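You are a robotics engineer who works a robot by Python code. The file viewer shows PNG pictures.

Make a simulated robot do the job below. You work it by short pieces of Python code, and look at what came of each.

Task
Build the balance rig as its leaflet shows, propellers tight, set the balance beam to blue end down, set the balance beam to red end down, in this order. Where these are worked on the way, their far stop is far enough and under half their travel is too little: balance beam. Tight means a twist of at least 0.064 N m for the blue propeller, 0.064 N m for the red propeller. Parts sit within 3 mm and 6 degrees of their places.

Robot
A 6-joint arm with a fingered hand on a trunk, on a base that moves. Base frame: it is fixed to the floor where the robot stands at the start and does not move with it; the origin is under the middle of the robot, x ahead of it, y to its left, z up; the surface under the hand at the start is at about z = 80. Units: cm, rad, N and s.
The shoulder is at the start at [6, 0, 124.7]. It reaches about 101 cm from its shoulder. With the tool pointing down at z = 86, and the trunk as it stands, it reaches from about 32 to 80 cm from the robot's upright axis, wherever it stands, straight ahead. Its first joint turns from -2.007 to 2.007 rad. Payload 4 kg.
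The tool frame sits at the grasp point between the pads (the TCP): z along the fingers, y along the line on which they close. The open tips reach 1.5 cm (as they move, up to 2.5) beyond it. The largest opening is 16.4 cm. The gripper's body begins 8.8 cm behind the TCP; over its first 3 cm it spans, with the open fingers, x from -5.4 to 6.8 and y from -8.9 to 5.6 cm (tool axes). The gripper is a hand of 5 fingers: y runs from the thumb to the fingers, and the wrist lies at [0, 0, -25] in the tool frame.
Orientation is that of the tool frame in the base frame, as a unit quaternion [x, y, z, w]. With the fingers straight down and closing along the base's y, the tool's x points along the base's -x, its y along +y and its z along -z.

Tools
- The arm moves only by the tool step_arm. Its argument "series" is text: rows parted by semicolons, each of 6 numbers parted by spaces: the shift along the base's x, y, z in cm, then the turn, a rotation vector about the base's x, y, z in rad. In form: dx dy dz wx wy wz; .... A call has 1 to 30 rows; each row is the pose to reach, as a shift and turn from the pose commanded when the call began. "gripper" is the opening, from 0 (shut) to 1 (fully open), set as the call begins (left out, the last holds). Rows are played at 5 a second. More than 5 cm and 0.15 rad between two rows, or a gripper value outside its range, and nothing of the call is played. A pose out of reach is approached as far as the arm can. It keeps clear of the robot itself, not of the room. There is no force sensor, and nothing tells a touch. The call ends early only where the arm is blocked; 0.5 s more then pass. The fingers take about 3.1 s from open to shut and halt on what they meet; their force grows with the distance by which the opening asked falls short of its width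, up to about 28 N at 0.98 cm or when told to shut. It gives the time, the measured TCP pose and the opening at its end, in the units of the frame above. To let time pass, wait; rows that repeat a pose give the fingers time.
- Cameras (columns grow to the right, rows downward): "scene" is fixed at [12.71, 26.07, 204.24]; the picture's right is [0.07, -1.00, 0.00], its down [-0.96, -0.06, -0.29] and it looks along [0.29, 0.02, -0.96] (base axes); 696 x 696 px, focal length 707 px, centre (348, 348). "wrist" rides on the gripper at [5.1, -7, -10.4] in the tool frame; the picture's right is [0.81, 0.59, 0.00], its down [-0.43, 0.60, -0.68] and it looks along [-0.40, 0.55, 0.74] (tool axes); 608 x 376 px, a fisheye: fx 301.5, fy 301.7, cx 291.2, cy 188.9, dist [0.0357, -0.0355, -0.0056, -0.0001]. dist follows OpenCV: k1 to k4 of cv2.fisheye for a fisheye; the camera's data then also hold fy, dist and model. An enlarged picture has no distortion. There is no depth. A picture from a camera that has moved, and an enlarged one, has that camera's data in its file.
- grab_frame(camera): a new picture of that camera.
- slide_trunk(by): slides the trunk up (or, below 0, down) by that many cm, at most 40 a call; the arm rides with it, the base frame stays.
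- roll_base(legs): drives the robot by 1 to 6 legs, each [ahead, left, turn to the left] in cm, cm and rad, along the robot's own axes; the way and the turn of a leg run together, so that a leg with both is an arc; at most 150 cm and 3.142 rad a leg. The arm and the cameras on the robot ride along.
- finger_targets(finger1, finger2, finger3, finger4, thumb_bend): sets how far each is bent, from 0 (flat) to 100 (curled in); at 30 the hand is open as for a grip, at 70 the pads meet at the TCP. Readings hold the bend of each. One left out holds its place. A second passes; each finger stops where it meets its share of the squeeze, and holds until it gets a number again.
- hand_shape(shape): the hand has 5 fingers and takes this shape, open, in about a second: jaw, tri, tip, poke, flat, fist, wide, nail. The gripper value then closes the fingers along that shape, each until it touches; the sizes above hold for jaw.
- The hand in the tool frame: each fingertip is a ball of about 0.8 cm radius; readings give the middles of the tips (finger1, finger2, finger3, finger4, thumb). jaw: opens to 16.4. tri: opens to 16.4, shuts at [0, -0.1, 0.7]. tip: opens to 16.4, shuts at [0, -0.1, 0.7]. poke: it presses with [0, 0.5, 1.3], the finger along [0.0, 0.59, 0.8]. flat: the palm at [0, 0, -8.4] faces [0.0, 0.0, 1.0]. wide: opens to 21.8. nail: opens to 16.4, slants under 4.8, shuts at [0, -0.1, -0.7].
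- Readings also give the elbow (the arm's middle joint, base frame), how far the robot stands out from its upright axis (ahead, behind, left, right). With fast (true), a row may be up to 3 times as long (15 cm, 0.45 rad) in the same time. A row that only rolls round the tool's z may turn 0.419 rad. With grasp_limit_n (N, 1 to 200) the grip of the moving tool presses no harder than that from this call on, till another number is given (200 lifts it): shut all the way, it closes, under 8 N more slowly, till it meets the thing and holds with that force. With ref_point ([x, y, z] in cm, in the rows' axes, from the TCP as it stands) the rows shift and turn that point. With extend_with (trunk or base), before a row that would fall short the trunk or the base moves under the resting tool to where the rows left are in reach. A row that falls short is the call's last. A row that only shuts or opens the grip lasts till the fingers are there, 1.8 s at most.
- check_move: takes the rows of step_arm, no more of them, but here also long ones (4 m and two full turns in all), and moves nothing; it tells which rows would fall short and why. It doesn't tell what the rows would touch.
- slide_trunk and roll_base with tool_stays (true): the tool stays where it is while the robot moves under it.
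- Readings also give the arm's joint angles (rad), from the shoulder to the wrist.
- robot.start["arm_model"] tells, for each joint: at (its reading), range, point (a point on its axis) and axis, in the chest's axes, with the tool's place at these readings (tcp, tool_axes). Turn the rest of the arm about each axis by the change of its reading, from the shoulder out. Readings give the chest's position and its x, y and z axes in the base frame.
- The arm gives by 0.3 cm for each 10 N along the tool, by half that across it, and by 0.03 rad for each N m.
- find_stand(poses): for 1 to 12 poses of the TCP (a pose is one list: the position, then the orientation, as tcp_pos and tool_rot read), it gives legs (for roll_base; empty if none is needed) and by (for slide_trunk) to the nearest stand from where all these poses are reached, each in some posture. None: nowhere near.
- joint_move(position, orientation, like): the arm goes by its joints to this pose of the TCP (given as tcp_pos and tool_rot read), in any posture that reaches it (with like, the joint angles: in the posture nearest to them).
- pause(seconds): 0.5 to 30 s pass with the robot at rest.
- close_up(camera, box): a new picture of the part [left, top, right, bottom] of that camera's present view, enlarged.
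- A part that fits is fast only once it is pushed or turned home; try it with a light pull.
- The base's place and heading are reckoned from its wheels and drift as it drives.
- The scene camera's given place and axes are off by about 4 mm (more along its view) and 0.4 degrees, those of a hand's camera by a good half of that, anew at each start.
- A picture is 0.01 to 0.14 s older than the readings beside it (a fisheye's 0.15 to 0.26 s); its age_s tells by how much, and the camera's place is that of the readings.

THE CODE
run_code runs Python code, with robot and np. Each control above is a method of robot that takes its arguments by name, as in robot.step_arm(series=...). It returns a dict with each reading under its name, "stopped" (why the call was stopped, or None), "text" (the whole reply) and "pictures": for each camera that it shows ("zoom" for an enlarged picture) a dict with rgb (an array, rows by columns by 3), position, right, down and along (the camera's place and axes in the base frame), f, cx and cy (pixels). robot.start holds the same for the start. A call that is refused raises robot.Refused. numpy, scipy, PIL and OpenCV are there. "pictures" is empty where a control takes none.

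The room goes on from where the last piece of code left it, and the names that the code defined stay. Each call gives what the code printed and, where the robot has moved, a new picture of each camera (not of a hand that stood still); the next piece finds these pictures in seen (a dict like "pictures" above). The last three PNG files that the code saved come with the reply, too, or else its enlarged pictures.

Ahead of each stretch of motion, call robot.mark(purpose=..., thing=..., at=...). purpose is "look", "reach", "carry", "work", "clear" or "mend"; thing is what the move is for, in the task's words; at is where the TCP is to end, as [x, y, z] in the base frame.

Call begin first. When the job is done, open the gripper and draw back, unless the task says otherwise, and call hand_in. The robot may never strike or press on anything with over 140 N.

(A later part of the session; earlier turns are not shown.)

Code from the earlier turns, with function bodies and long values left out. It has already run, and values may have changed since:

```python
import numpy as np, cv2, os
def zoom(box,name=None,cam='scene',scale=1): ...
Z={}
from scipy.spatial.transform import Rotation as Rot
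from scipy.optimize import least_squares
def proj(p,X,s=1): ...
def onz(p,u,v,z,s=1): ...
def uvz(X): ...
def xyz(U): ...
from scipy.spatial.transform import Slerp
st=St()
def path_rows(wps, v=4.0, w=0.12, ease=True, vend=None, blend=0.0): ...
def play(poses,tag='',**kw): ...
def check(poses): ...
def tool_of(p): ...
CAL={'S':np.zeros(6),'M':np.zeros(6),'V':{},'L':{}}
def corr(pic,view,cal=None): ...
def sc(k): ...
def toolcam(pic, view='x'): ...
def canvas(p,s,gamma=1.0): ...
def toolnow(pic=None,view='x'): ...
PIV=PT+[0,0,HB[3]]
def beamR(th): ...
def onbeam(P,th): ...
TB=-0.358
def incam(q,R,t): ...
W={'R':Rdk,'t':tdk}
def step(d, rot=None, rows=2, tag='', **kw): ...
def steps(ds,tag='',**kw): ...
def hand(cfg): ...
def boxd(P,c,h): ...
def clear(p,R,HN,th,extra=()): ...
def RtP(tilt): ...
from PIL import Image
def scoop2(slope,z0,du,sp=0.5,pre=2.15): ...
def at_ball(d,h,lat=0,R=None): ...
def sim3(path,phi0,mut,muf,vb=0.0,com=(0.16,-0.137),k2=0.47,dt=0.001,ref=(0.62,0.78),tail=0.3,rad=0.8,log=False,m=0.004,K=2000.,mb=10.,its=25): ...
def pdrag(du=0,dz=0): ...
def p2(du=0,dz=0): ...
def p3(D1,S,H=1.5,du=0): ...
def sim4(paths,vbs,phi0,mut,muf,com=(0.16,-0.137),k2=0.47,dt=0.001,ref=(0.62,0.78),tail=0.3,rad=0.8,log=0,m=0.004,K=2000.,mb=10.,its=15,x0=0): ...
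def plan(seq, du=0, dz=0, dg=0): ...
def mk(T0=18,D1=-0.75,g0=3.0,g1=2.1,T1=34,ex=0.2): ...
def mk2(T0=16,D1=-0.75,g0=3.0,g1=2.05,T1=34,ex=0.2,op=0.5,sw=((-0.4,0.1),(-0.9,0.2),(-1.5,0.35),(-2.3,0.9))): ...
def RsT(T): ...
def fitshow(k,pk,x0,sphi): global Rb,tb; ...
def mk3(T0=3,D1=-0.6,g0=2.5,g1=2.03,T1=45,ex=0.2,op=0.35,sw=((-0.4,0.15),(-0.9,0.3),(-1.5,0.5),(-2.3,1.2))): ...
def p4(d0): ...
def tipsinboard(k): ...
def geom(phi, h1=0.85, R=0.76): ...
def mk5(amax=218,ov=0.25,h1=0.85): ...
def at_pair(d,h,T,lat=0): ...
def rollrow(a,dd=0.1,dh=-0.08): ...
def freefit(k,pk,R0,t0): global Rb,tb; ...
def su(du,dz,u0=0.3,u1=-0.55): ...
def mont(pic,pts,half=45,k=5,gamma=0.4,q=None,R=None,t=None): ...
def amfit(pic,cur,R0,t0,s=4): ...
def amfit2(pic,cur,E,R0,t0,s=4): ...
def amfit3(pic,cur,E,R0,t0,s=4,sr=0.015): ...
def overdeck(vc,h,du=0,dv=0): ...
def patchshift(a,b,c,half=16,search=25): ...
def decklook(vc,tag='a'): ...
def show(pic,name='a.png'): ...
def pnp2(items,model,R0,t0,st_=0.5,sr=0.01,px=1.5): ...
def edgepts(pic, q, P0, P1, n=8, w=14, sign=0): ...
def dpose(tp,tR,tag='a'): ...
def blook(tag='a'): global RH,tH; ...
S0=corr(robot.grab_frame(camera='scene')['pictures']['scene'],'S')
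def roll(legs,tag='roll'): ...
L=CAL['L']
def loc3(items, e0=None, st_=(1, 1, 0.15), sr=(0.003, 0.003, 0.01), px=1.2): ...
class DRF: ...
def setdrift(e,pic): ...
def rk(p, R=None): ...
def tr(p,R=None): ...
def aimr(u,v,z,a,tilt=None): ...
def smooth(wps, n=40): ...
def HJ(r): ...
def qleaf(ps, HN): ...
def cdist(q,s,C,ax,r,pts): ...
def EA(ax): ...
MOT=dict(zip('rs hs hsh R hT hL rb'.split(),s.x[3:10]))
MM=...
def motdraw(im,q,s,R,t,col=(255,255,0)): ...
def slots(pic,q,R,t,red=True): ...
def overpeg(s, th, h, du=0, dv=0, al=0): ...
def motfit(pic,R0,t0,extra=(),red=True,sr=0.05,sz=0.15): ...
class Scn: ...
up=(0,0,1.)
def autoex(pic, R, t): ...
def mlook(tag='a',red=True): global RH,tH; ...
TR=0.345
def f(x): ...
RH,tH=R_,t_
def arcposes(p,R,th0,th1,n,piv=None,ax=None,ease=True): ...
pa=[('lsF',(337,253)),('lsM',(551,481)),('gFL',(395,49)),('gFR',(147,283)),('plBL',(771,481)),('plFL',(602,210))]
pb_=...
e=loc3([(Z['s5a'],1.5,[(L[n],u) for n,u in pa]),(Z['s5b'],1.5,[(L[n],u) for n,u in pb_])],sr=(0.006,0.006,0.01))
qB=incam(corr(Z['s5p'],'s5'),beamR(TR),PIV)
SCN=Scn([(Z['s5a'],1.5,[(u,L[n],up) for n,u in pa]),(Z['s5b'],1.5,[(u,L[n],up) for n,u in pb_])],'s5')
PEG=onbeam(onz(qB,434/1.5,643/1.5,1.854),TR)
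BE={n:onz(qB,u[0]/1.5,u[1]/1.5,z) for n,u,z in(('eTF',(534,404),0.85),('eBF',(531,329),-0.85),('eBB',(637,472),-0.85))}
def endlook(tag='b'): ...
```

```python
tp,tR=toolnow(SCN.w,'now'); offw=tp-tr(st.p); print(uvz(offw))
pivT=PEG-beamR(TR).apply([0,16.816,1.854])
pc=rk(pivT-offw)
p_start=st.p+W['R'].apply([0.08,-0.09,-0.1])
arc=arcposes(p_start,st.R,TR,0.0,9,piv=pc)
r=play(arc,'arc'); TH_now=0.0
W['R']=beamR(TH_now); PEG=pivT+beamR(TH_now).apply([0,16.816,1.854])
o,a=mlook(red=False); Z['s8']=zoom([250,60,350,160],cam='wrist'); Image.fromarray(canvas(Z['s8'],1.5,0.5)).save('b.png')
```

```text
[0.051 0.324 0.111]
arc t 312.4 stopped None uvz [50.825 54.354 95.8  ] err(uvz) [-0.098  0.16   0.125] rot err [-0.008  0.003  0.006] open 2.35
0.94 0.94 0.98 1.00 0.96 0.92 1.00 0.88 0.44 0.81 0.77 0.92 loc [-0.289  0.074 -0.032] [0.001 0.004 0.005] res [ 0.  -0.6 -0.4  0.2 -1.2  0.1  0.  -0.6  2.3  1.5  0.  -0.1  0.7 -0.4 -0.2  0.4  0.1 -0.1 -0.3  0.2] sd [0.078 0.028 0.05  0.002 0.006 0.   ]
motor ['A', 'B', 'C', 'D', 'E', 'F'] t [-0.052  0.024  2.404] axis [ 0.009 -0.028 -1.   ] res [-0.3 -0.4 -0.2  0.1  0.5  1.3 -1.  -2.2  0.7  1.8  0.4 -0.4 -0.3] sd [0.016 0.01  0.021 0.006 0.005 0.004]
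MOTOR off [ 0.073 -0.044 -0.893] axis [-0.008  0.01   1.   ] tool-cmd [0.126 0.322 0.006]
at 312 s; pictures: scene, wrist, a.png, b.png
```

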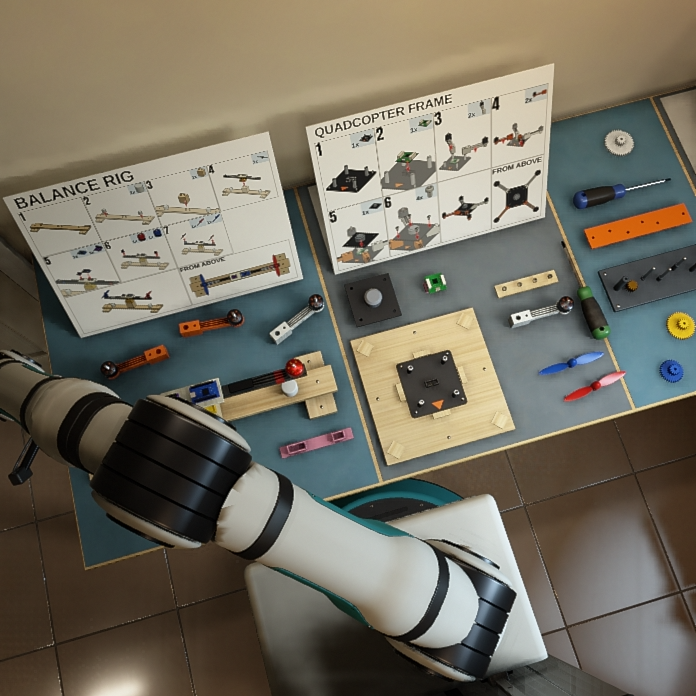

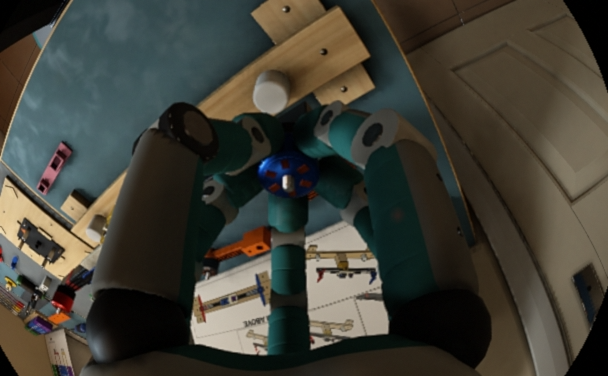

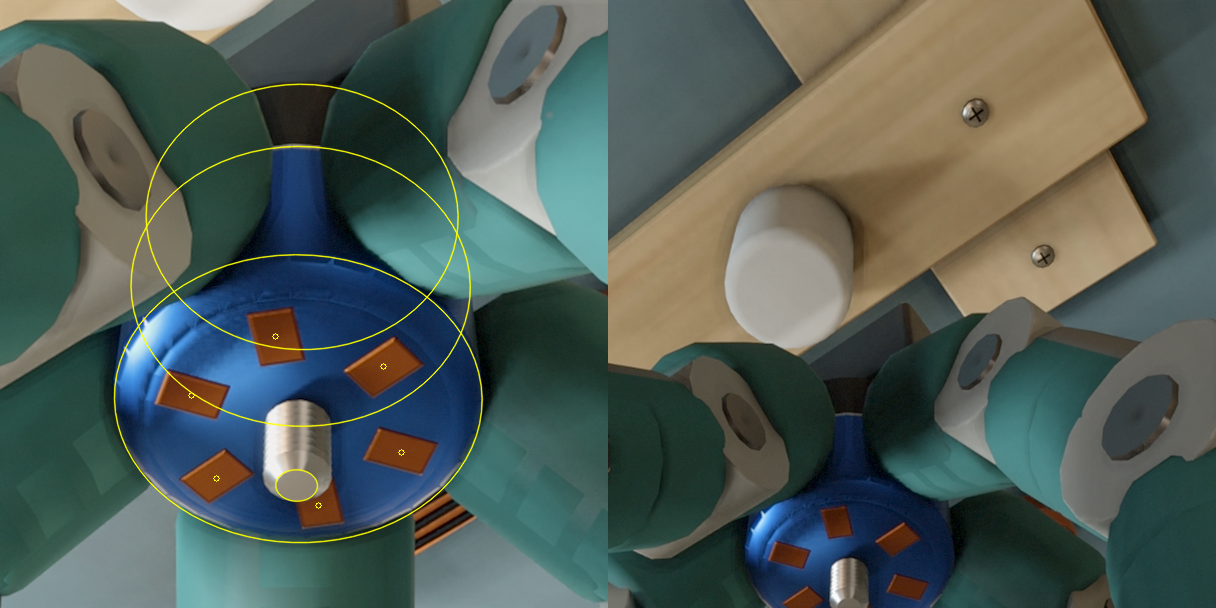

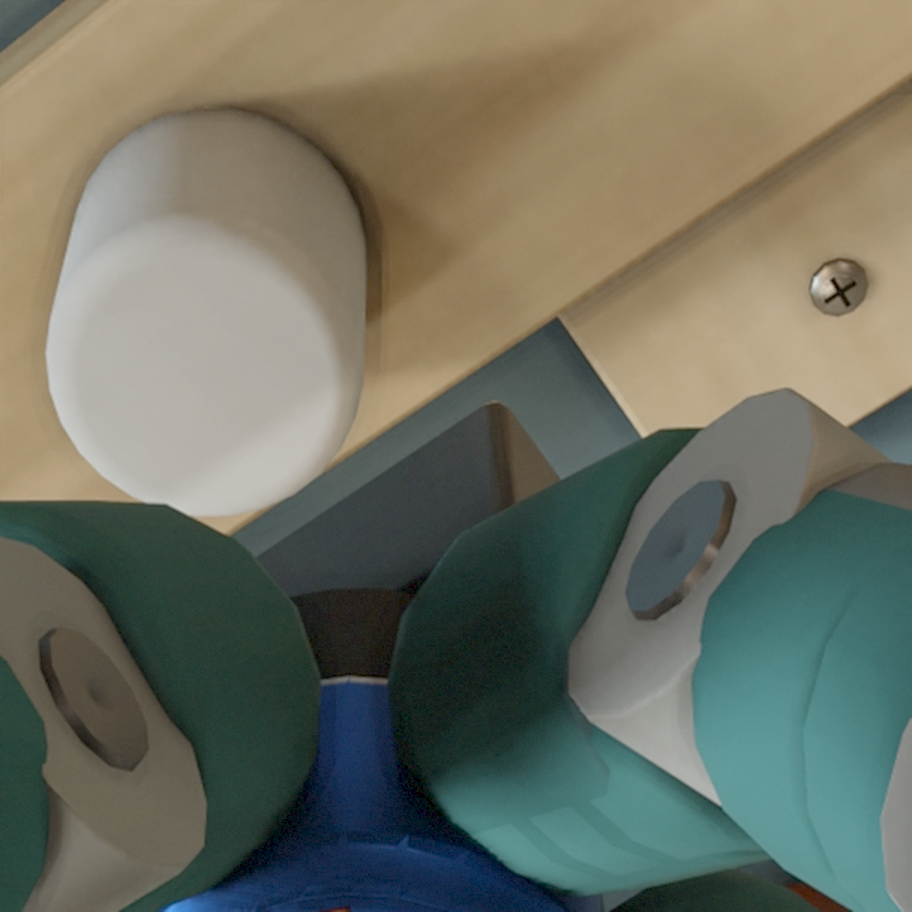

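```python
arc=arcposes(st.p+W['R'].apply([-0.05,-0.06,0]),st.R,0.0,-0.348,9,piv=pc)
r=play(arc,'arc'); TH_now=-0.348
W['R']=beamR(TH_now); PEG=pivT+beamR(TH_now).apply([0,16.816,1.854])
Z['s9']=zoom([250,60,350,160],cam='wrist'); Image.fromarray(canvas(Z['s9'],1.5,0.5)).save('b.png')
o,a=mlook(red=False)
```

```text
arc t 314.6 stopped None uvz [50.878 54.473 89.92 ] err(uvz) [0.004 0.161 0.171] rot err [-0.003  0.005  0.003] open 2.34
0.79 0.83 0.98 0.98 0.87 0.77 0.73 0.72 0.34 0.49 0.50 0.60 loc [ 0.3   -0.111 -0.297] [-0.007  0.069 -0.012] res [-3.1  0.  -0.1 -0.2  0.3 -1.4  0.5  1.2] sd [0.178 0.055 0.117 0.009 0.022 0.004]
motor ['A', 'B', 'C', 'D', 'E', 'F'] t [-0.042  0.017  2.393] axis [ 0.008 -0.035 -0.999] res [-0.4 -0.8 -0.   0.1  0.3  1.4 -0.9 -2.3  0.5  1.8  0.5 -0.  -0.1] sd [0.015 0.01  0.021 0.007 0.005 0.004]
MOTOR off [ 0.372 -0.167 -1.149] axis [ 0.051 -0.007  0.999] tool-cmd [ 0.638  0.155 -0.164]
at 315 s; pictures: scene, wrist, b.png, a.png
```

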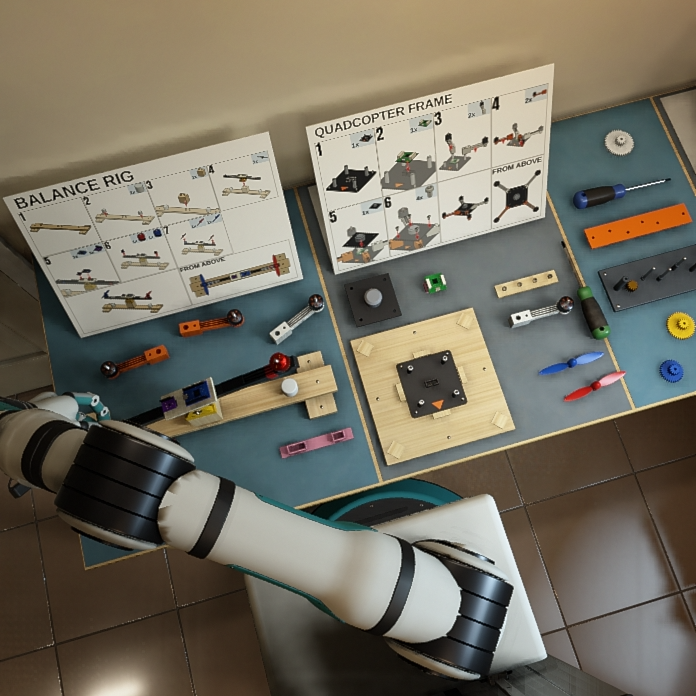

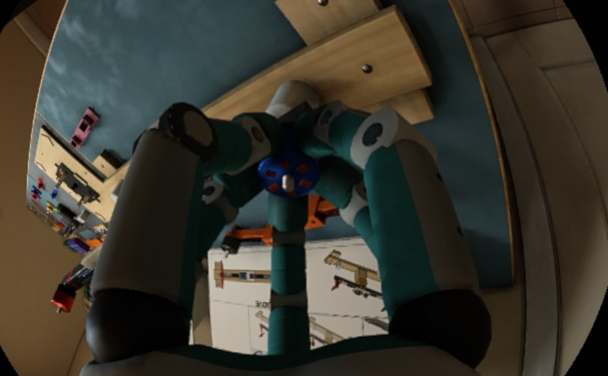

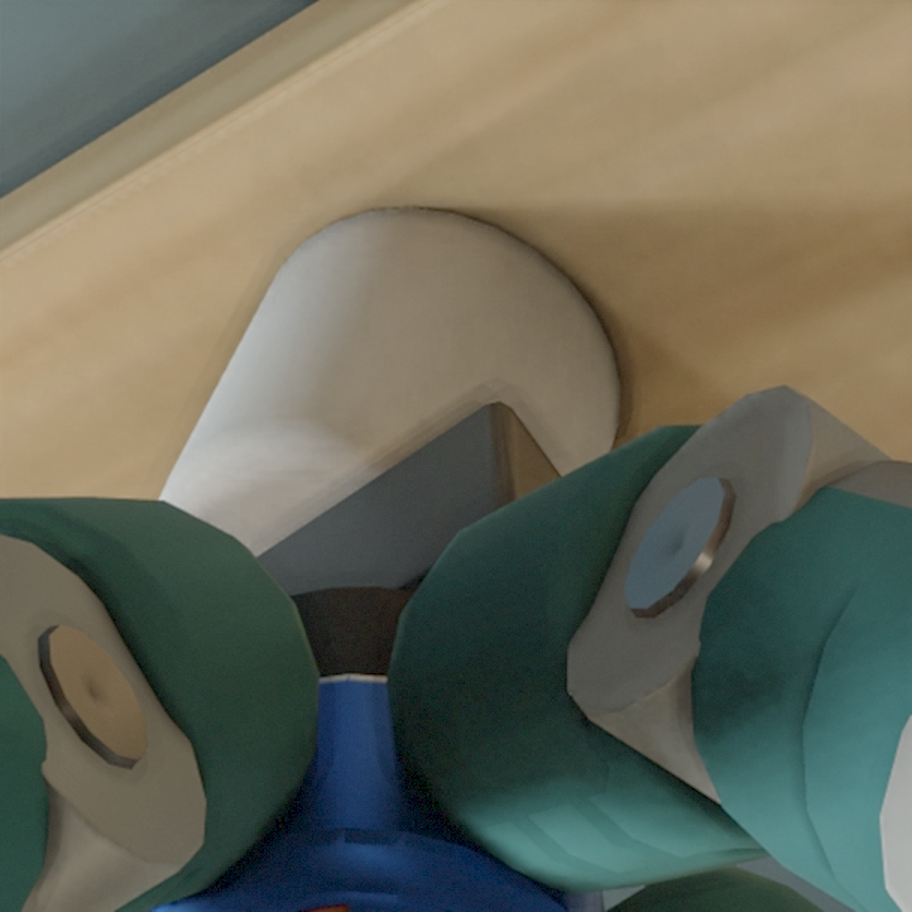

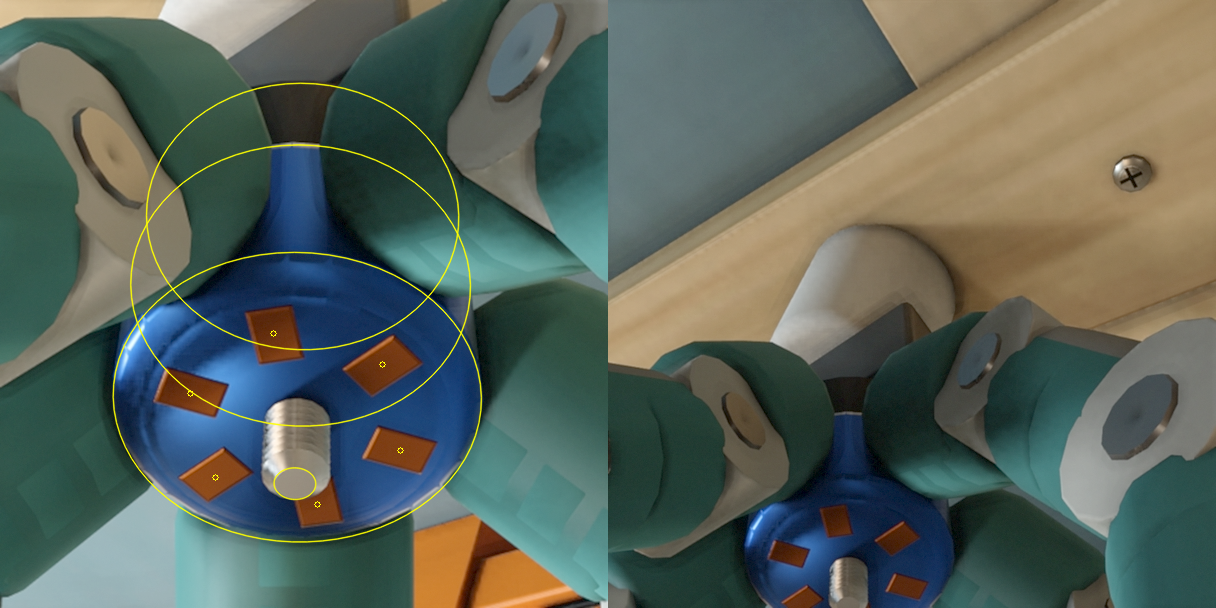

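```python
SCN.e=CAL['V']['s5'].copy()
step([0,0,-0.8],rot=[0,0.012,0],rows=4,tag='press')
Z['s10']=zoom([250,60,350,160],cam='wrist'); Image.fromarray(canvas(Z['s10'],1.5,0.5)).save('b.png')
print([patchshift(Z['s9'],Z['s10'],c,14,40) for c in((331,270),(235,452),(270,140))],'err in beam axes',W['R'].inv().apply(np.array(st.last['tcp_pos'])-st.p))
```

```text
press t 315.9 stopped None uvz [50.831 54.373 89.91 ] err(uvz) [-0.071  0.334  0.914] rot err [-0.003 -0.001  0.009] open 2.35
[(array([-1.7,  3.2]), 0.99), (array([-1.5,  1.7]), 0.99), (array([-0.4,  7.6]), 0.99)] err in beam axes [-0.071  0.002  0.973]
at 316 s; pictures: scene, wrist, b.png
```

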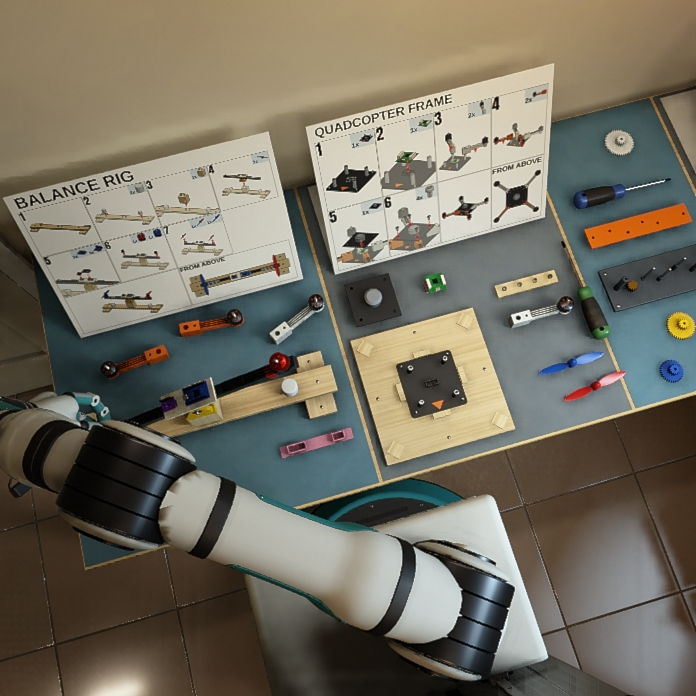

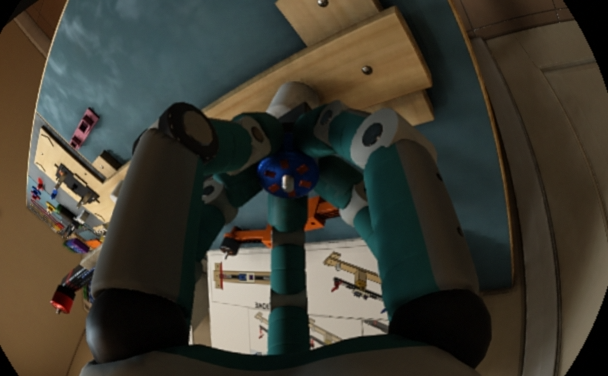

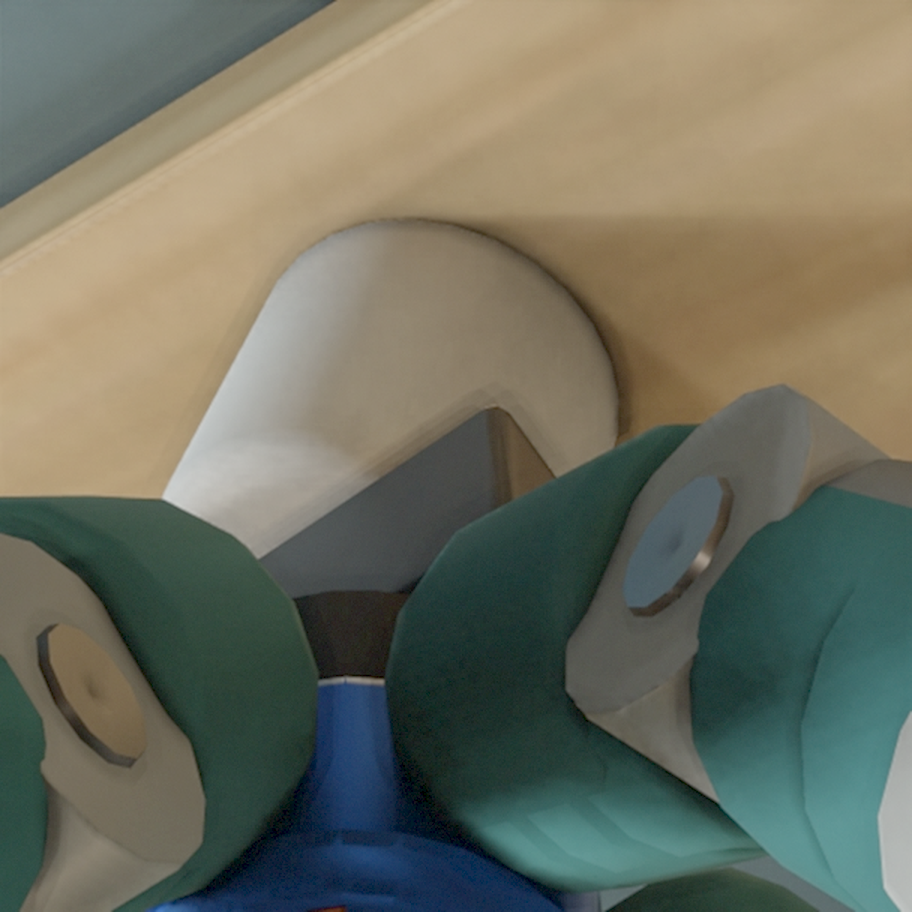

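```python
def mfit(red):
    global RH,tH
    pic=zoom([240,110,340,210],cam='wrist'); q=toolcam(pic); ex=[]; g=cv2.GaussianBlur(pic['rgb'].astype(np.float32),(0,0),1.0)
    toc=q['position']-tH; ax=RH.apply([0,0,1.]); er=toc-ax*(toc@ax); er/=np.linalg.norm(er)
    u=proj(q,tH+ax*MOT['hL']+er*MOT['R']); x=int(u[0]); ys=np.arange(int(u[1])-22,int(u[1])+23); pr=g[ys,x-6:x+7,0 if not red else 1].mean(1); i=pr.argmax()
    if 0<i<len(ys)-1 and pr[i]>1.5*np.median(pr): ex.append(('L',(x,ys[i]+0.5*(pr[i-1]-pr[i+1])/(pr[i-1]-2*pr[i]+pr[i+1])),1))
    RH,tH=motfit(pic,RH,tH,ex,red,sr=0.02,sz=0.1); return pic
mfit(False)
tp,tR=tool_of(Z['s10']); Rb=tR.inv()*DRF.R.inv()*W['R']; print('motor axis in beam axes',Rb.inv().apply(RH.apply([0,0,1.])))
pegB=onz(qB,434/1.5,643/1.5,1.854)
for h in(-0.7,-0.85,-1.0): print(h,proj(toolcam(Z['s10']),tH+Rb.apply(BE['eBF']-pegB-[0,0,h]),1.5))
print('seen (495,407)')
```

```text
motor ['A', 'B', 'C', 'D', 'E', 'F'] t [-0.058  0.016  2.358] axis [ 0.012 -0.041 -0.999] res [-0.4 -0.9 -0.1  0.2  0.3  1.4 -0.8 -2.4  0.5  1.7  0.4  0.  -0.1] sd [0.015 0.01  0.021 0.006 0.005 0.003]
motor axis in beam axes [-0.02  0.01  1.  ]
-0.7 [498.445 390.783]
-0.85 [499.089 401.361]
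-1.0 [499.743 412.091]
seen (495,407)
at 316 s; pictures: 885_zoom.png
```

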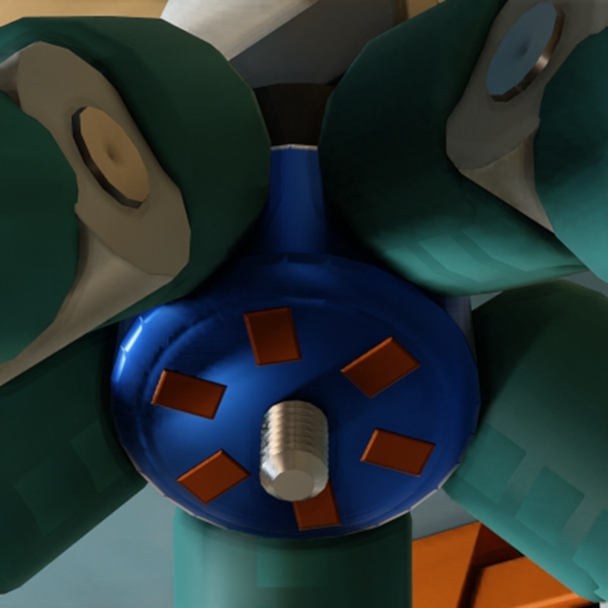

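```python
steps([[0,0,-0.12],[0,0,-0.25]],'press')
Z['s11']=zoom([250,60,350,160],cam='wrist')
print([patchshift(Z['s10'],Z['s11'],c,14,40) for c in((331,273),(235,452),(270,146))],'err in beam axes',W['R'].inv().apply(np.array(st.last['tcp_pos'])-st.p))
Z['pr']=zoom([530,330,634,420],'a.png',scale=1.5)
```

```text
press t 316.6 stopped None uvz [50.856 54.354 89.88 ] err(uvz) [-0.046  0.399  1.119] rot err [-0.004 -0.001  0.008] open 2.45
[(array([-1.4, -1.3]), 0.99), (array([-1.8, -0.9]), 1.0), (array([-4.1, -1.9]), 0.99)] err in beam axes [-0.046 -0.006  1.188]
at 317 s; pictures: scene, wrist, a.png
```

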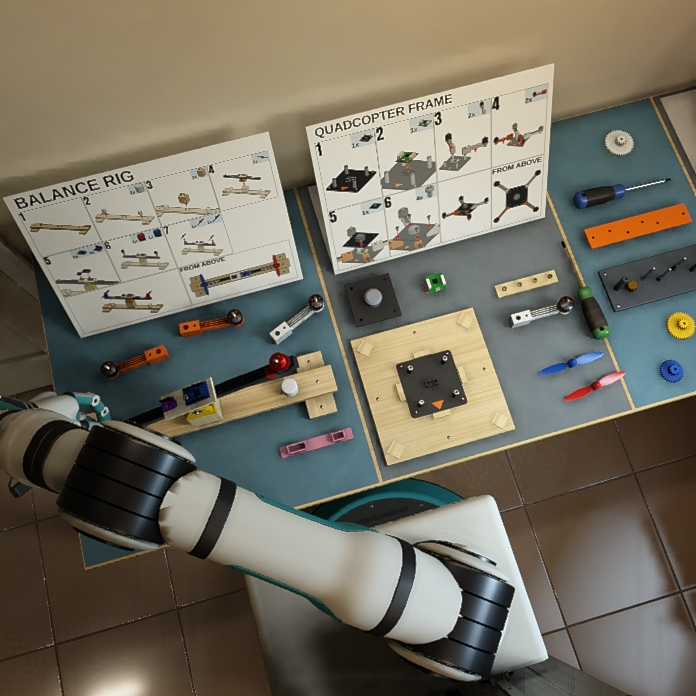

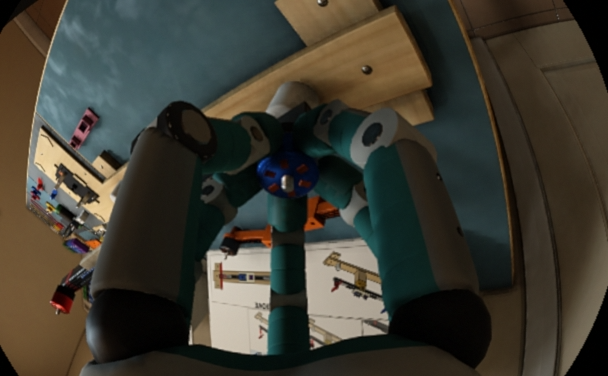

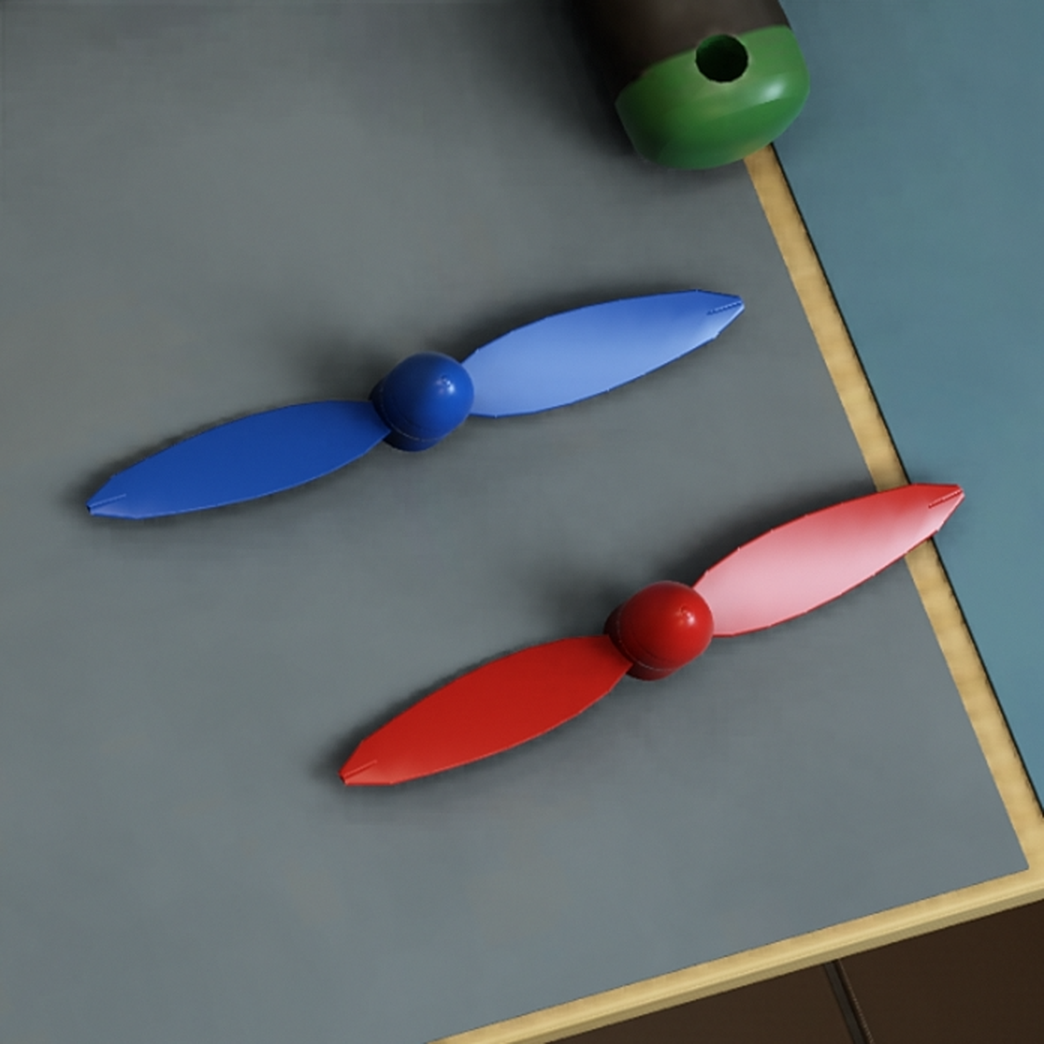

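```python
n=W['R'].apply([0,0,1.])
robot.mark(purpose='clear',thing='blue motor',at=[float(x) for x in st.p+n*6])
steps([[0,0,0.5],[0,0,0.92]],'ease')
r=steps([[0,0,d] for d in(0,0,0.05,0.4,1.2,2.4,3.8,5.0)],'rise',gripper=0.33)
Z['t1']=robot.grab_frame(camera='wrist')['pictures']['wrist']
Z['t1z']=zoom([235,55,345,165],cam='wrist'); Image.fromarray(canvas(Z['t1z'],1.5,0.5)).save('a.png')
Z['t1a']=zoom([230,0,440,130],cam='wrist'); Image.fromarray(canvas(Z['t1a'],1.5,0.6)).save('b.png')
Z['t1s']=zoom([245,330,315,400],'c.png')
```

```text
ease t 317.3 stopped None uvz [50.898 54.381 89.97 ] err(uvz) [-0.004  0.113  0.344] rot err [-0.003  0.002  0.008] open 2.45
rise t 320.4 stopped None uvz [50.778 56.038 94.54 ] err(uvz) [-0.122  0.065  0.214] rot err [-0.002  0.     0.009] open 5.4
at 320 s; pictures: scene, wrist, a.png, b.png, c.png
```

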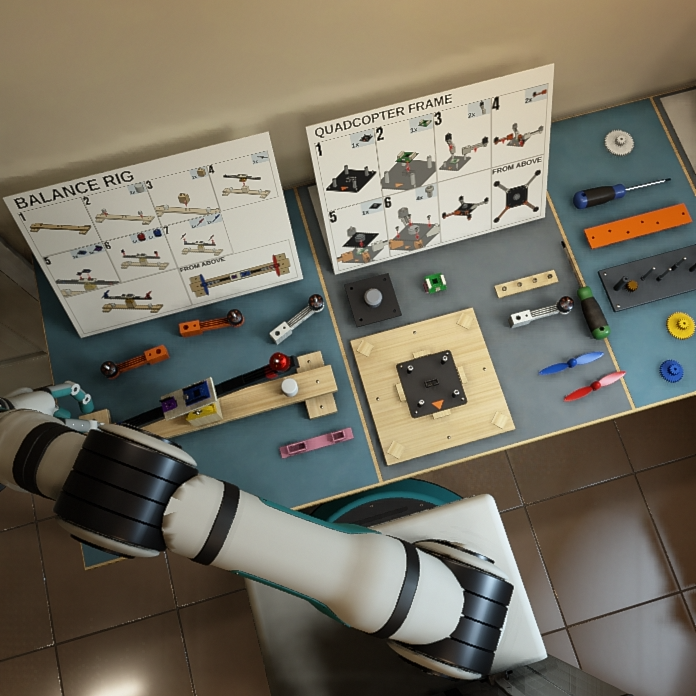

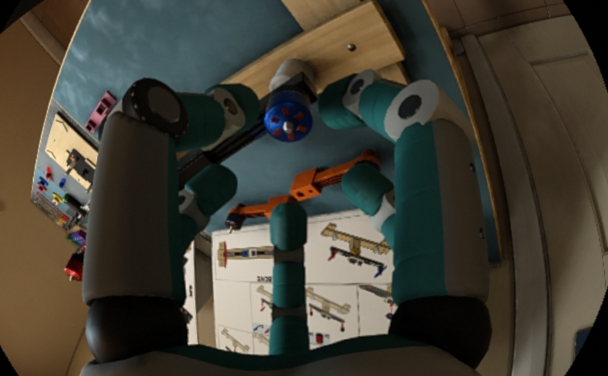

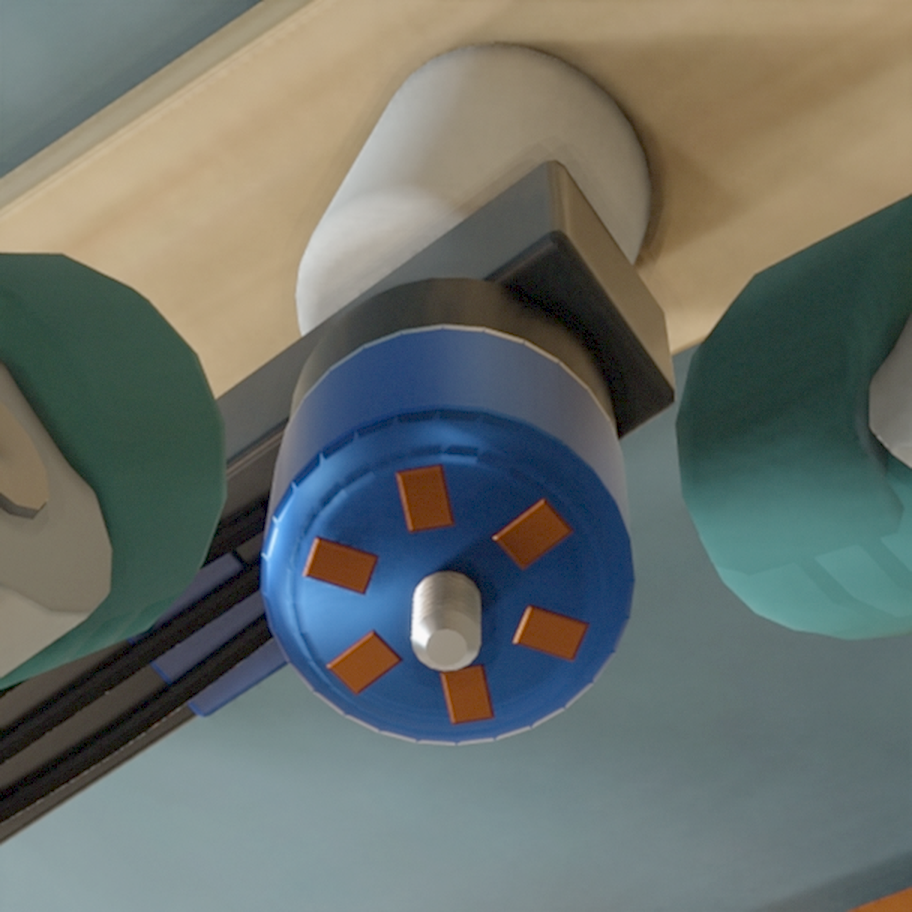

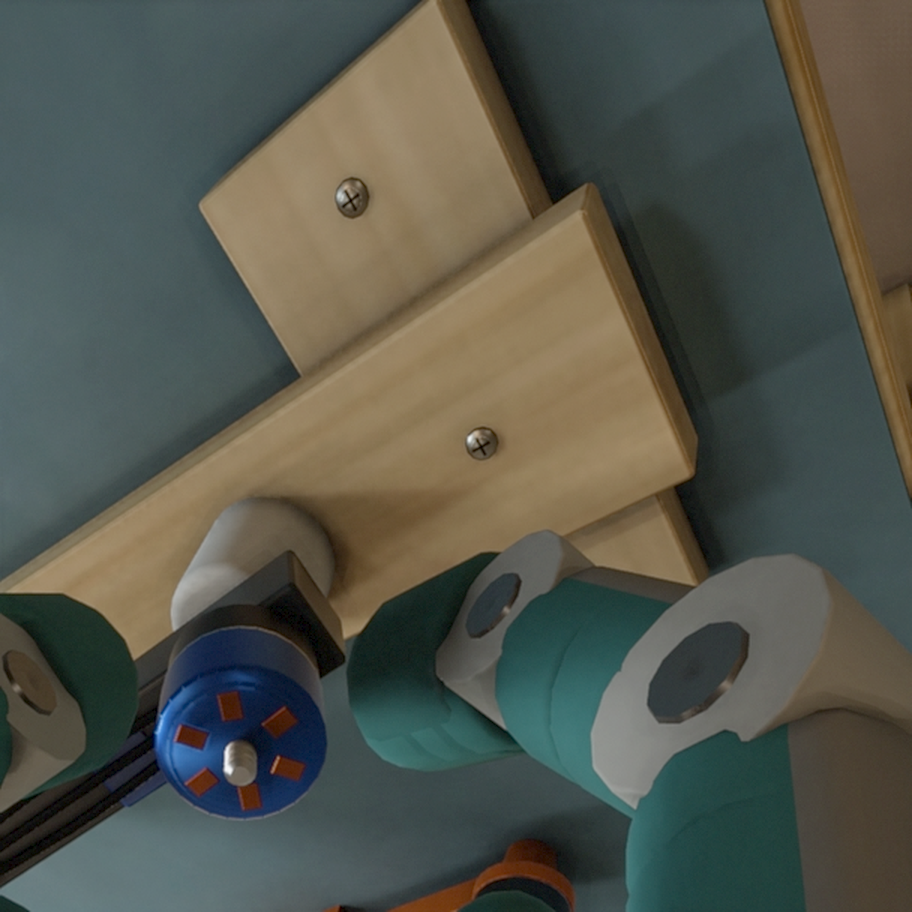

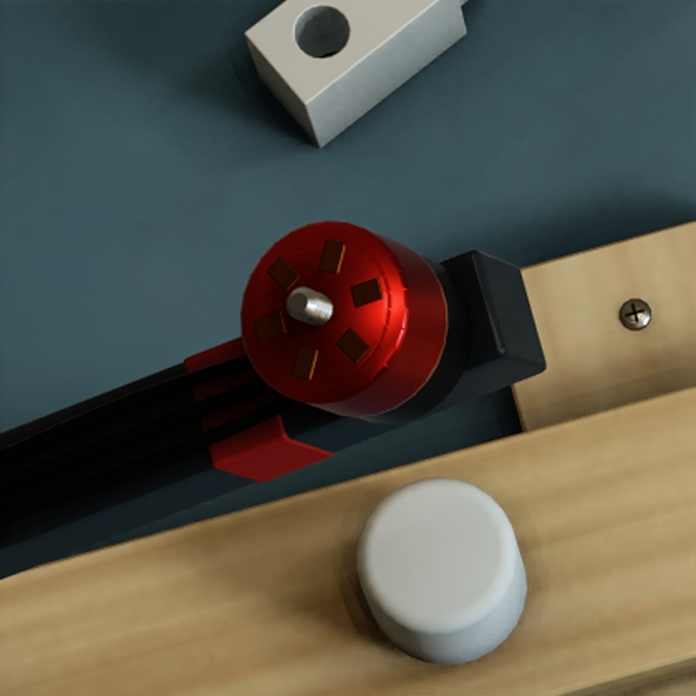

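```python
pa=[('lsF',(351,199)),('lsM',(480,446)),('gFR',(199,207)),('plBL',(692,476)),('plFL',(583,207))]
e=loc3([(Z['t1a'],1.5,[(L[n],u) for n,u in pa])],sr=(0.003,0.003,0.006),st_=(0.5,0.5,0.15)); CAL['V']['t1']=e
q=corr(Z['t1z'],'t1')
BEm={'eTF':((-0.85,18.5,0.85),(557,236)),'eBF':((-0.85,18.5,-0.85),(554,161)),'eBB':((0.85,18.5,-0.85),(665,313)),'eTB':((0.85,18.5,0.85),(674,399))}
SLb={'A':(425.5,498.5),'B':(533,534.5),'C':(550.5,633.5),'D':(467,694),'E':(365,661.5),'F':(341,565.5)}
def f(x):
    th,du,dv,h,ph,mu,mv,a,b=x; Rb=beamR(th); o=PIV+Rb.apply([du,dv,0]); Rm=Rb*Rot.from_rotvec([a,b,0])*Rot.from_rotvec([0,0,ph]); C=o+Rb.apply([mu,16.816+mv,0.85+h]); ax=Rm.apply([0,0,1.])
    return np.r_[np.concatenate([(proj(q,o+Rb.apply(P),1.5)-u)/2.5 for P,u in BEm.values()]),np.concatenate([proj(q,Rm.apply(MM[k])+C,1.5)-u for k,u in SLb.items()]),proj(q,Rm.apply(MM['S'])+C,1.5)-[446,644.5],
      cdist(q,1.5,C,ax,MOT['rb'],[(445,279)]),cdist(q,1.5,C+ax*MOT['hL'],ax,MOT['R'],[(445,327),(560,363),(340,362)]),mu/0.03,mv/0.03,du/0.1,dv/0.1]
s=least_squares(f,[TB,0,0,0,-0.25,0,0,0,0],jac='3-point'); print(s.x,s.fun.round(1),np.sqrt(np.diag(np.linalg.inv(s.jac.T@s.jac))))
th,du,dv,h,ph,mu,mv,a,b=s.x; SHB=PIV+beamR(th).apply([du+mu,dv+16.816+mv,0.85+h+MOT['hsh']]); print('shaft top',uvz(SHB))
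ims=[canvas(Z['w0_prop'],1.3,0.7)]; Image.fromarray(ims[0]).save('a.png')
zoom([545,340,600,390],'b.png',scale=1.5); zoom([130,240,230,300],'c.png',scale=1.6)
```

```text
loc [-0.323  0.077 -0.182] [-0.     0.    -0.007] res [ 0.4  0.5  0.1  1.4 -0.3 -0.8 -1.2 -2.8  0.7  0.3] sd [0.044 0.037 0.078 0.003 0.003 0.003]
[-0.353 -0.008 -0.118  0.058 -0.235  0.009  0.004  0.001 -0.   ] [ 0.5 -0.8 -0.1 -0.8 -0.6  1.7  0.5  0.2  0.4 -0.8  0.2 -1.   0.4 -0.9  0.  -0.  -0.5  0.2  0.1 -0.9 -0.4  2.4 -0.4  0.1  0.9  0.7  0.3  0.1 -0.1 -1.2] [0.004 0.026 0.017 0.068 0.004 0.025 0.018 0.007 0.004]
shaft top [50.454 54.715 90.612]
at 320 s; pictures: a.png, b.png, c.png
```

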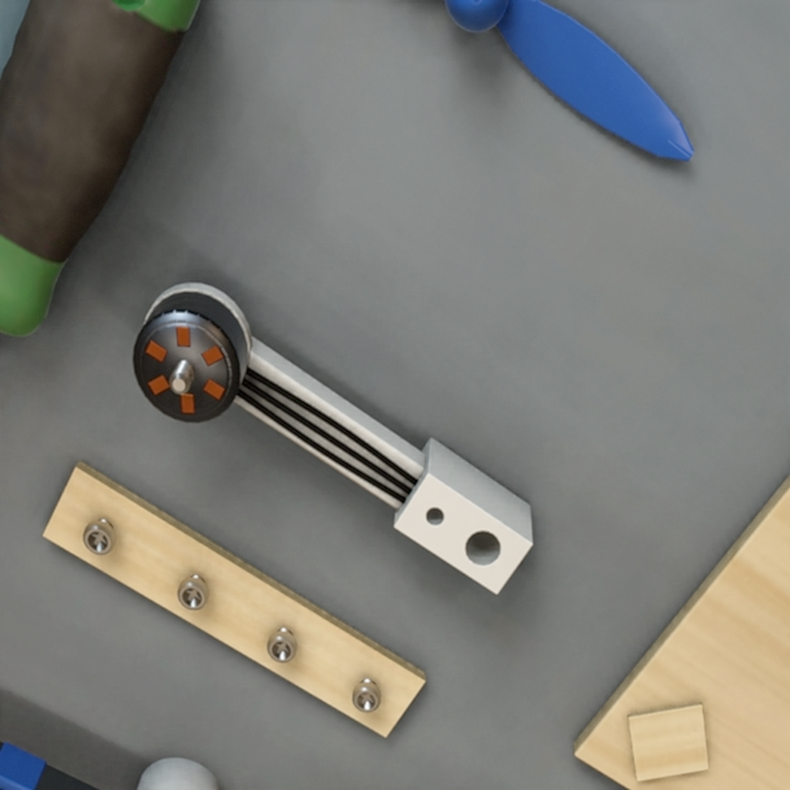

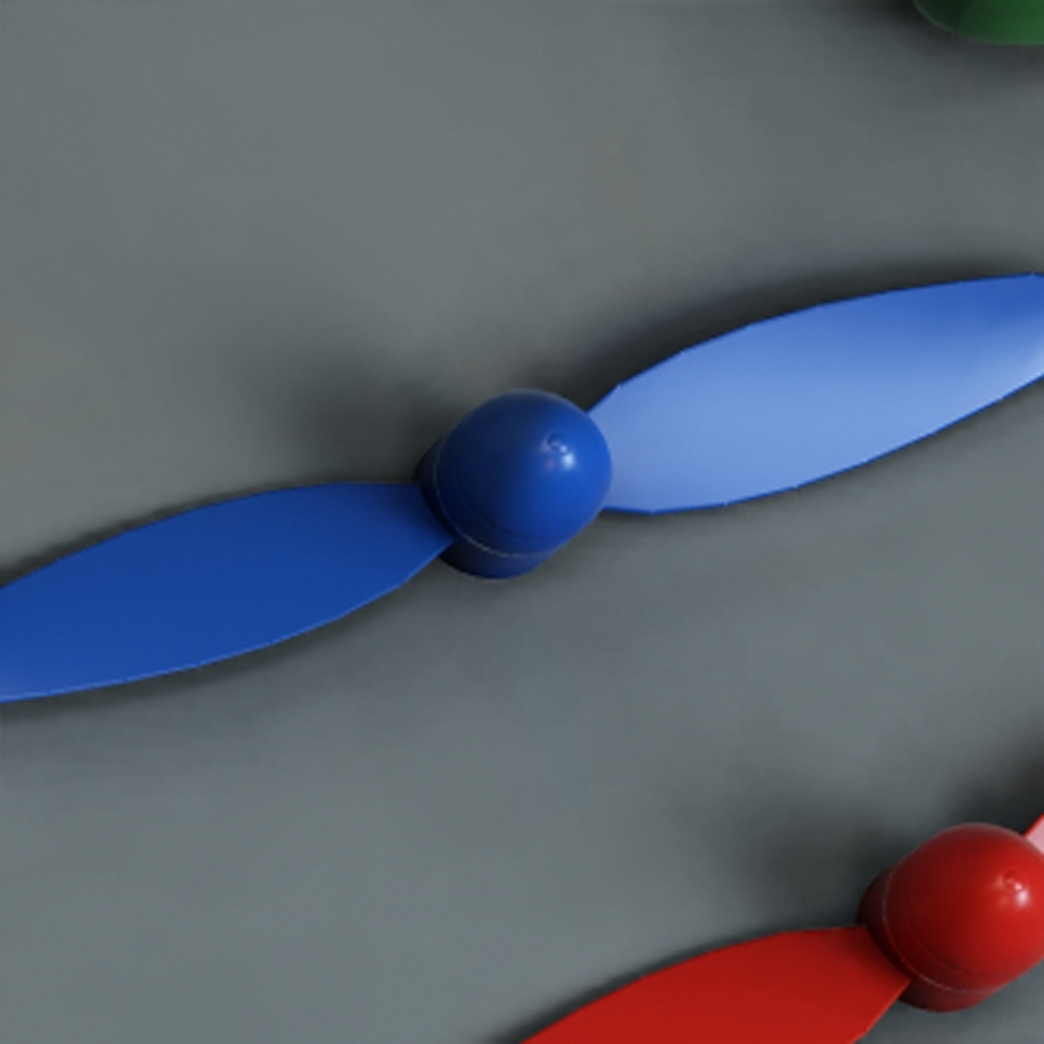

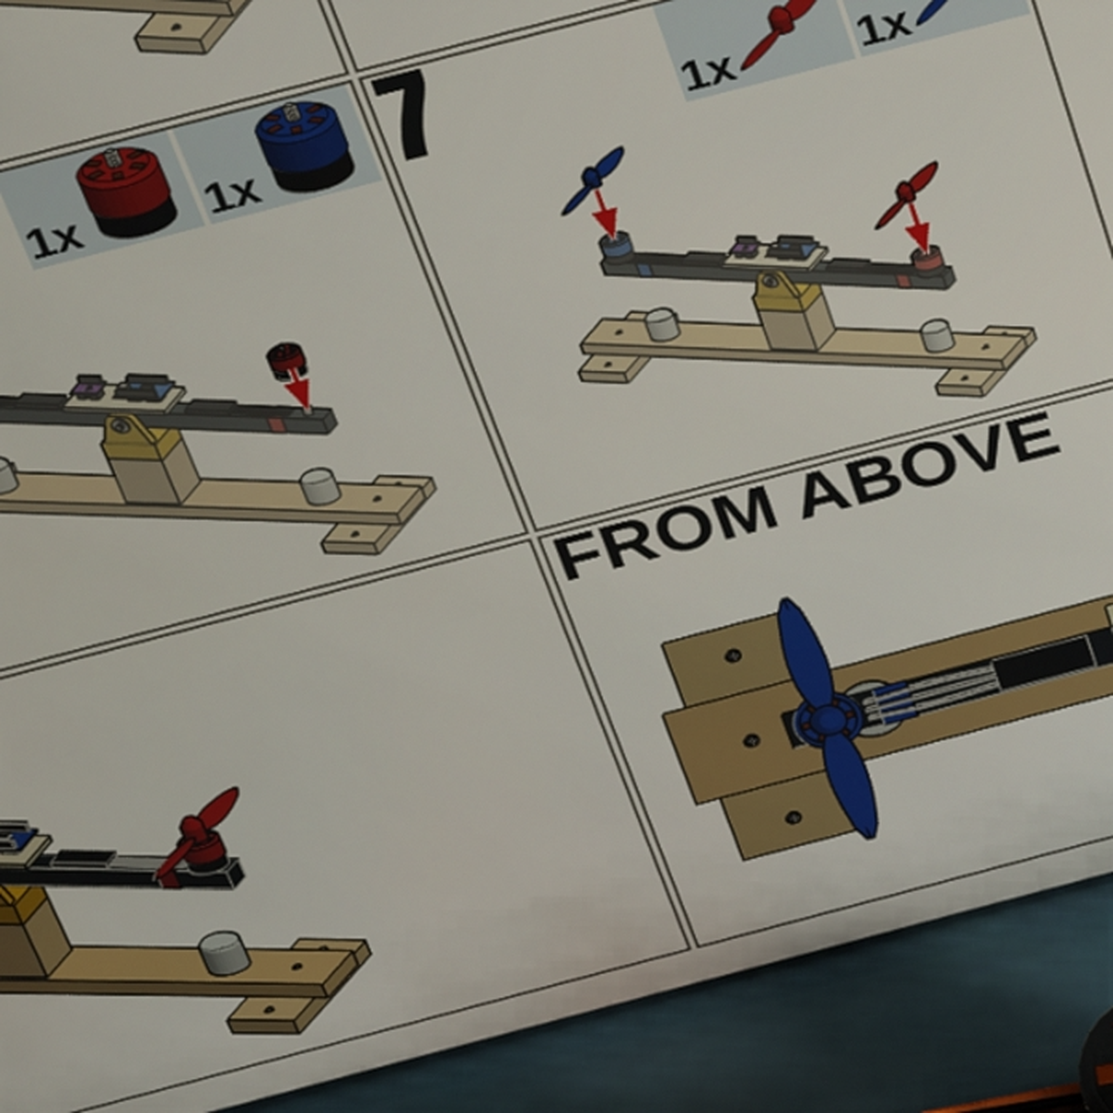

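```python
TB=-0.353
q=sc('pr'); PR={}
for nm,ap,tl,trr in(('blue',(448,378),(88,509),(745,303)),('red',(688,609),(340,775),(964,489))):
    a=onz(q,tl[0]/1.5,tl[1]/1.5,80.04+0.5); b=onz(q,trr[0]/1.5,trr[1]/1.5,80.04+0.5); c=(a+b)/2
    s=least_squares(lambda h:proj(q,np.r_[c[:2],80.04+h[0]],1.5)-ap,[2.]); d=uvz(a-b)
    PR[nm]=(c,np.degrees(np.arctan2(d[1],d[0]))); print(nm,uvz(c),'span',np.linalg.norm(a-b),'az',PR[nm][1],'apex',s.x,s.fun)
for nm,u,z in(('green handle end',(700,150),81),): print(nm,uvz(onz(q,u[0]/1.5,u[1]/1.5,z)))
print('gears',uvz(onz(S0,671,371,80.6)),uvz(onz(S0,681,325,80.6)))
HTn=hand({'f1':('flat',),'f4':('flat',),'f2':('pad',2.6),'f3':('pad',2.6),'th':('pad',2.6,True)})
def clear2(p,R,HN,th,props=()):
    c=clear(p,R,HN,th); H,nm=HN; B=beamR(th).inv().apply(R.apply(H[:,:3])+p-PIV)
    for n,D in(('mots',np.minimum(boxd(B,(0,16.8,2.6),(1.4,1.4,1.7)),boxd(B,(0,-16.8,2.6),(1.4,1.4,1.7)))),('boards',boxd(B,(0,0,3.3),(1.4,4.5,0.75))))+tuple(('prop',np.hypot(np.maximum(np.hypot(B[:,0],B[:,1]-s*16.8)-6.3,0),np.maximum(np.abs(B[:,2]-4.3)-0.6,0))) for s in props):
        d=D-H[:,3]; c[n]=min(c.get(n,(99,'')),(round(float(d.min()),1),nm[int(d.argmin())]))
    n=min(c,key=lambda k:c[k][0]); return (c[n][0],n,c[n][1])
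c,az=PR['blue']; cu=uvz(c); AL=az-90+10
hv=aimr(cu[0],cu[1],86.0,AL)
wps=[(st.p+xyz([-4,0.5,5]),Slerp([0,1],Rot.concatenate([st.R,hv[1]]))(0.2)),aimr(39,45,101,0),aimr(39.5,10,100,0),aimr(41,-27,95,AL),hv]
ps=path_rows(smooth(wps),4.6,0.13); print(len(ps),check(ps)); print([clear2(*tr(*p),hand({'f1':('flat',),'f4':('flat',),'f2':('pad',max(2.6,9-0.55*i)),'f3':('pad',max(2.6,9-0.55*i)),'th':('pad',max(2.6,9-0.55*i),True)}),TB) for i,p in enumerate(ps)])
```

```text
blue [ 41.856 -27.589  80.54 ] span 12.75538176966262 az 91.77191968942755 apex [2.31] [1.045 1.215]
red [ 36.805 -30.15   80.54 ] span 12.761527111859952 az 98.46200276651814 apex [2.26] [-0.427 -0.621]
green handle end [ 44.89  -34.042  81.   ]
gears [ 35.665 -44.27   80.6  ] [ 43.248 -49.478  80.6  ]
23 would fall short: row 10, 11, 12, 13, 14, 15, 16, 17, 18, 19, 20 (row 10: joint 3 at its end (1 is at the shoulder); short by 2.0 cm and 0.0 rad; another posture of the arm reaches the last pose; with extend_with the robot looks for a place from which the rows are in reach)
fingertips at the last pose, as now bent (base frame): [[45.9, -9.3, 85.3], [50.0, -8.3, 85.4], [52.1, -12.0, 85.4], [49.4, -15.1, 85.3], [45.6, -13.5, 85.3]]
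[(6.3, 'boards', 'f4'), (6.1, 'mots', 'f2'), (6.1, 'boards', 'f3'), (4.8, 'boards', 'f3'), (4.1, 'boards', 'f3'), (3.5, 'boards', 'f3'), (5.1, 'boards', 'f2'), (3.7, 'mots', 'f3'), (3.5, 'mots', 'f3'), (3.9, 'mots', 'f2'), (3.9, 'mots', 'f2'), (6.5, 'mots', 'f2'), (10.0, 'mots', 'f2'), (13.7, 'beam', 'f2'), (16.4, 'beam', 'f1'), (19.5, 'beam', 'f1'), (23.0, 'beam', 'f1'), (25.8, 'plank', 'f1'), (28.6, 'plank', 'f1'), (31.2, 'plank', 'f1'), (33.0, 'plank', 'f1'), (33.5, 'plank', 'f1'), (33.5, 'plank', 'f1')]
at 320 s; pictures: scene, wrist
```

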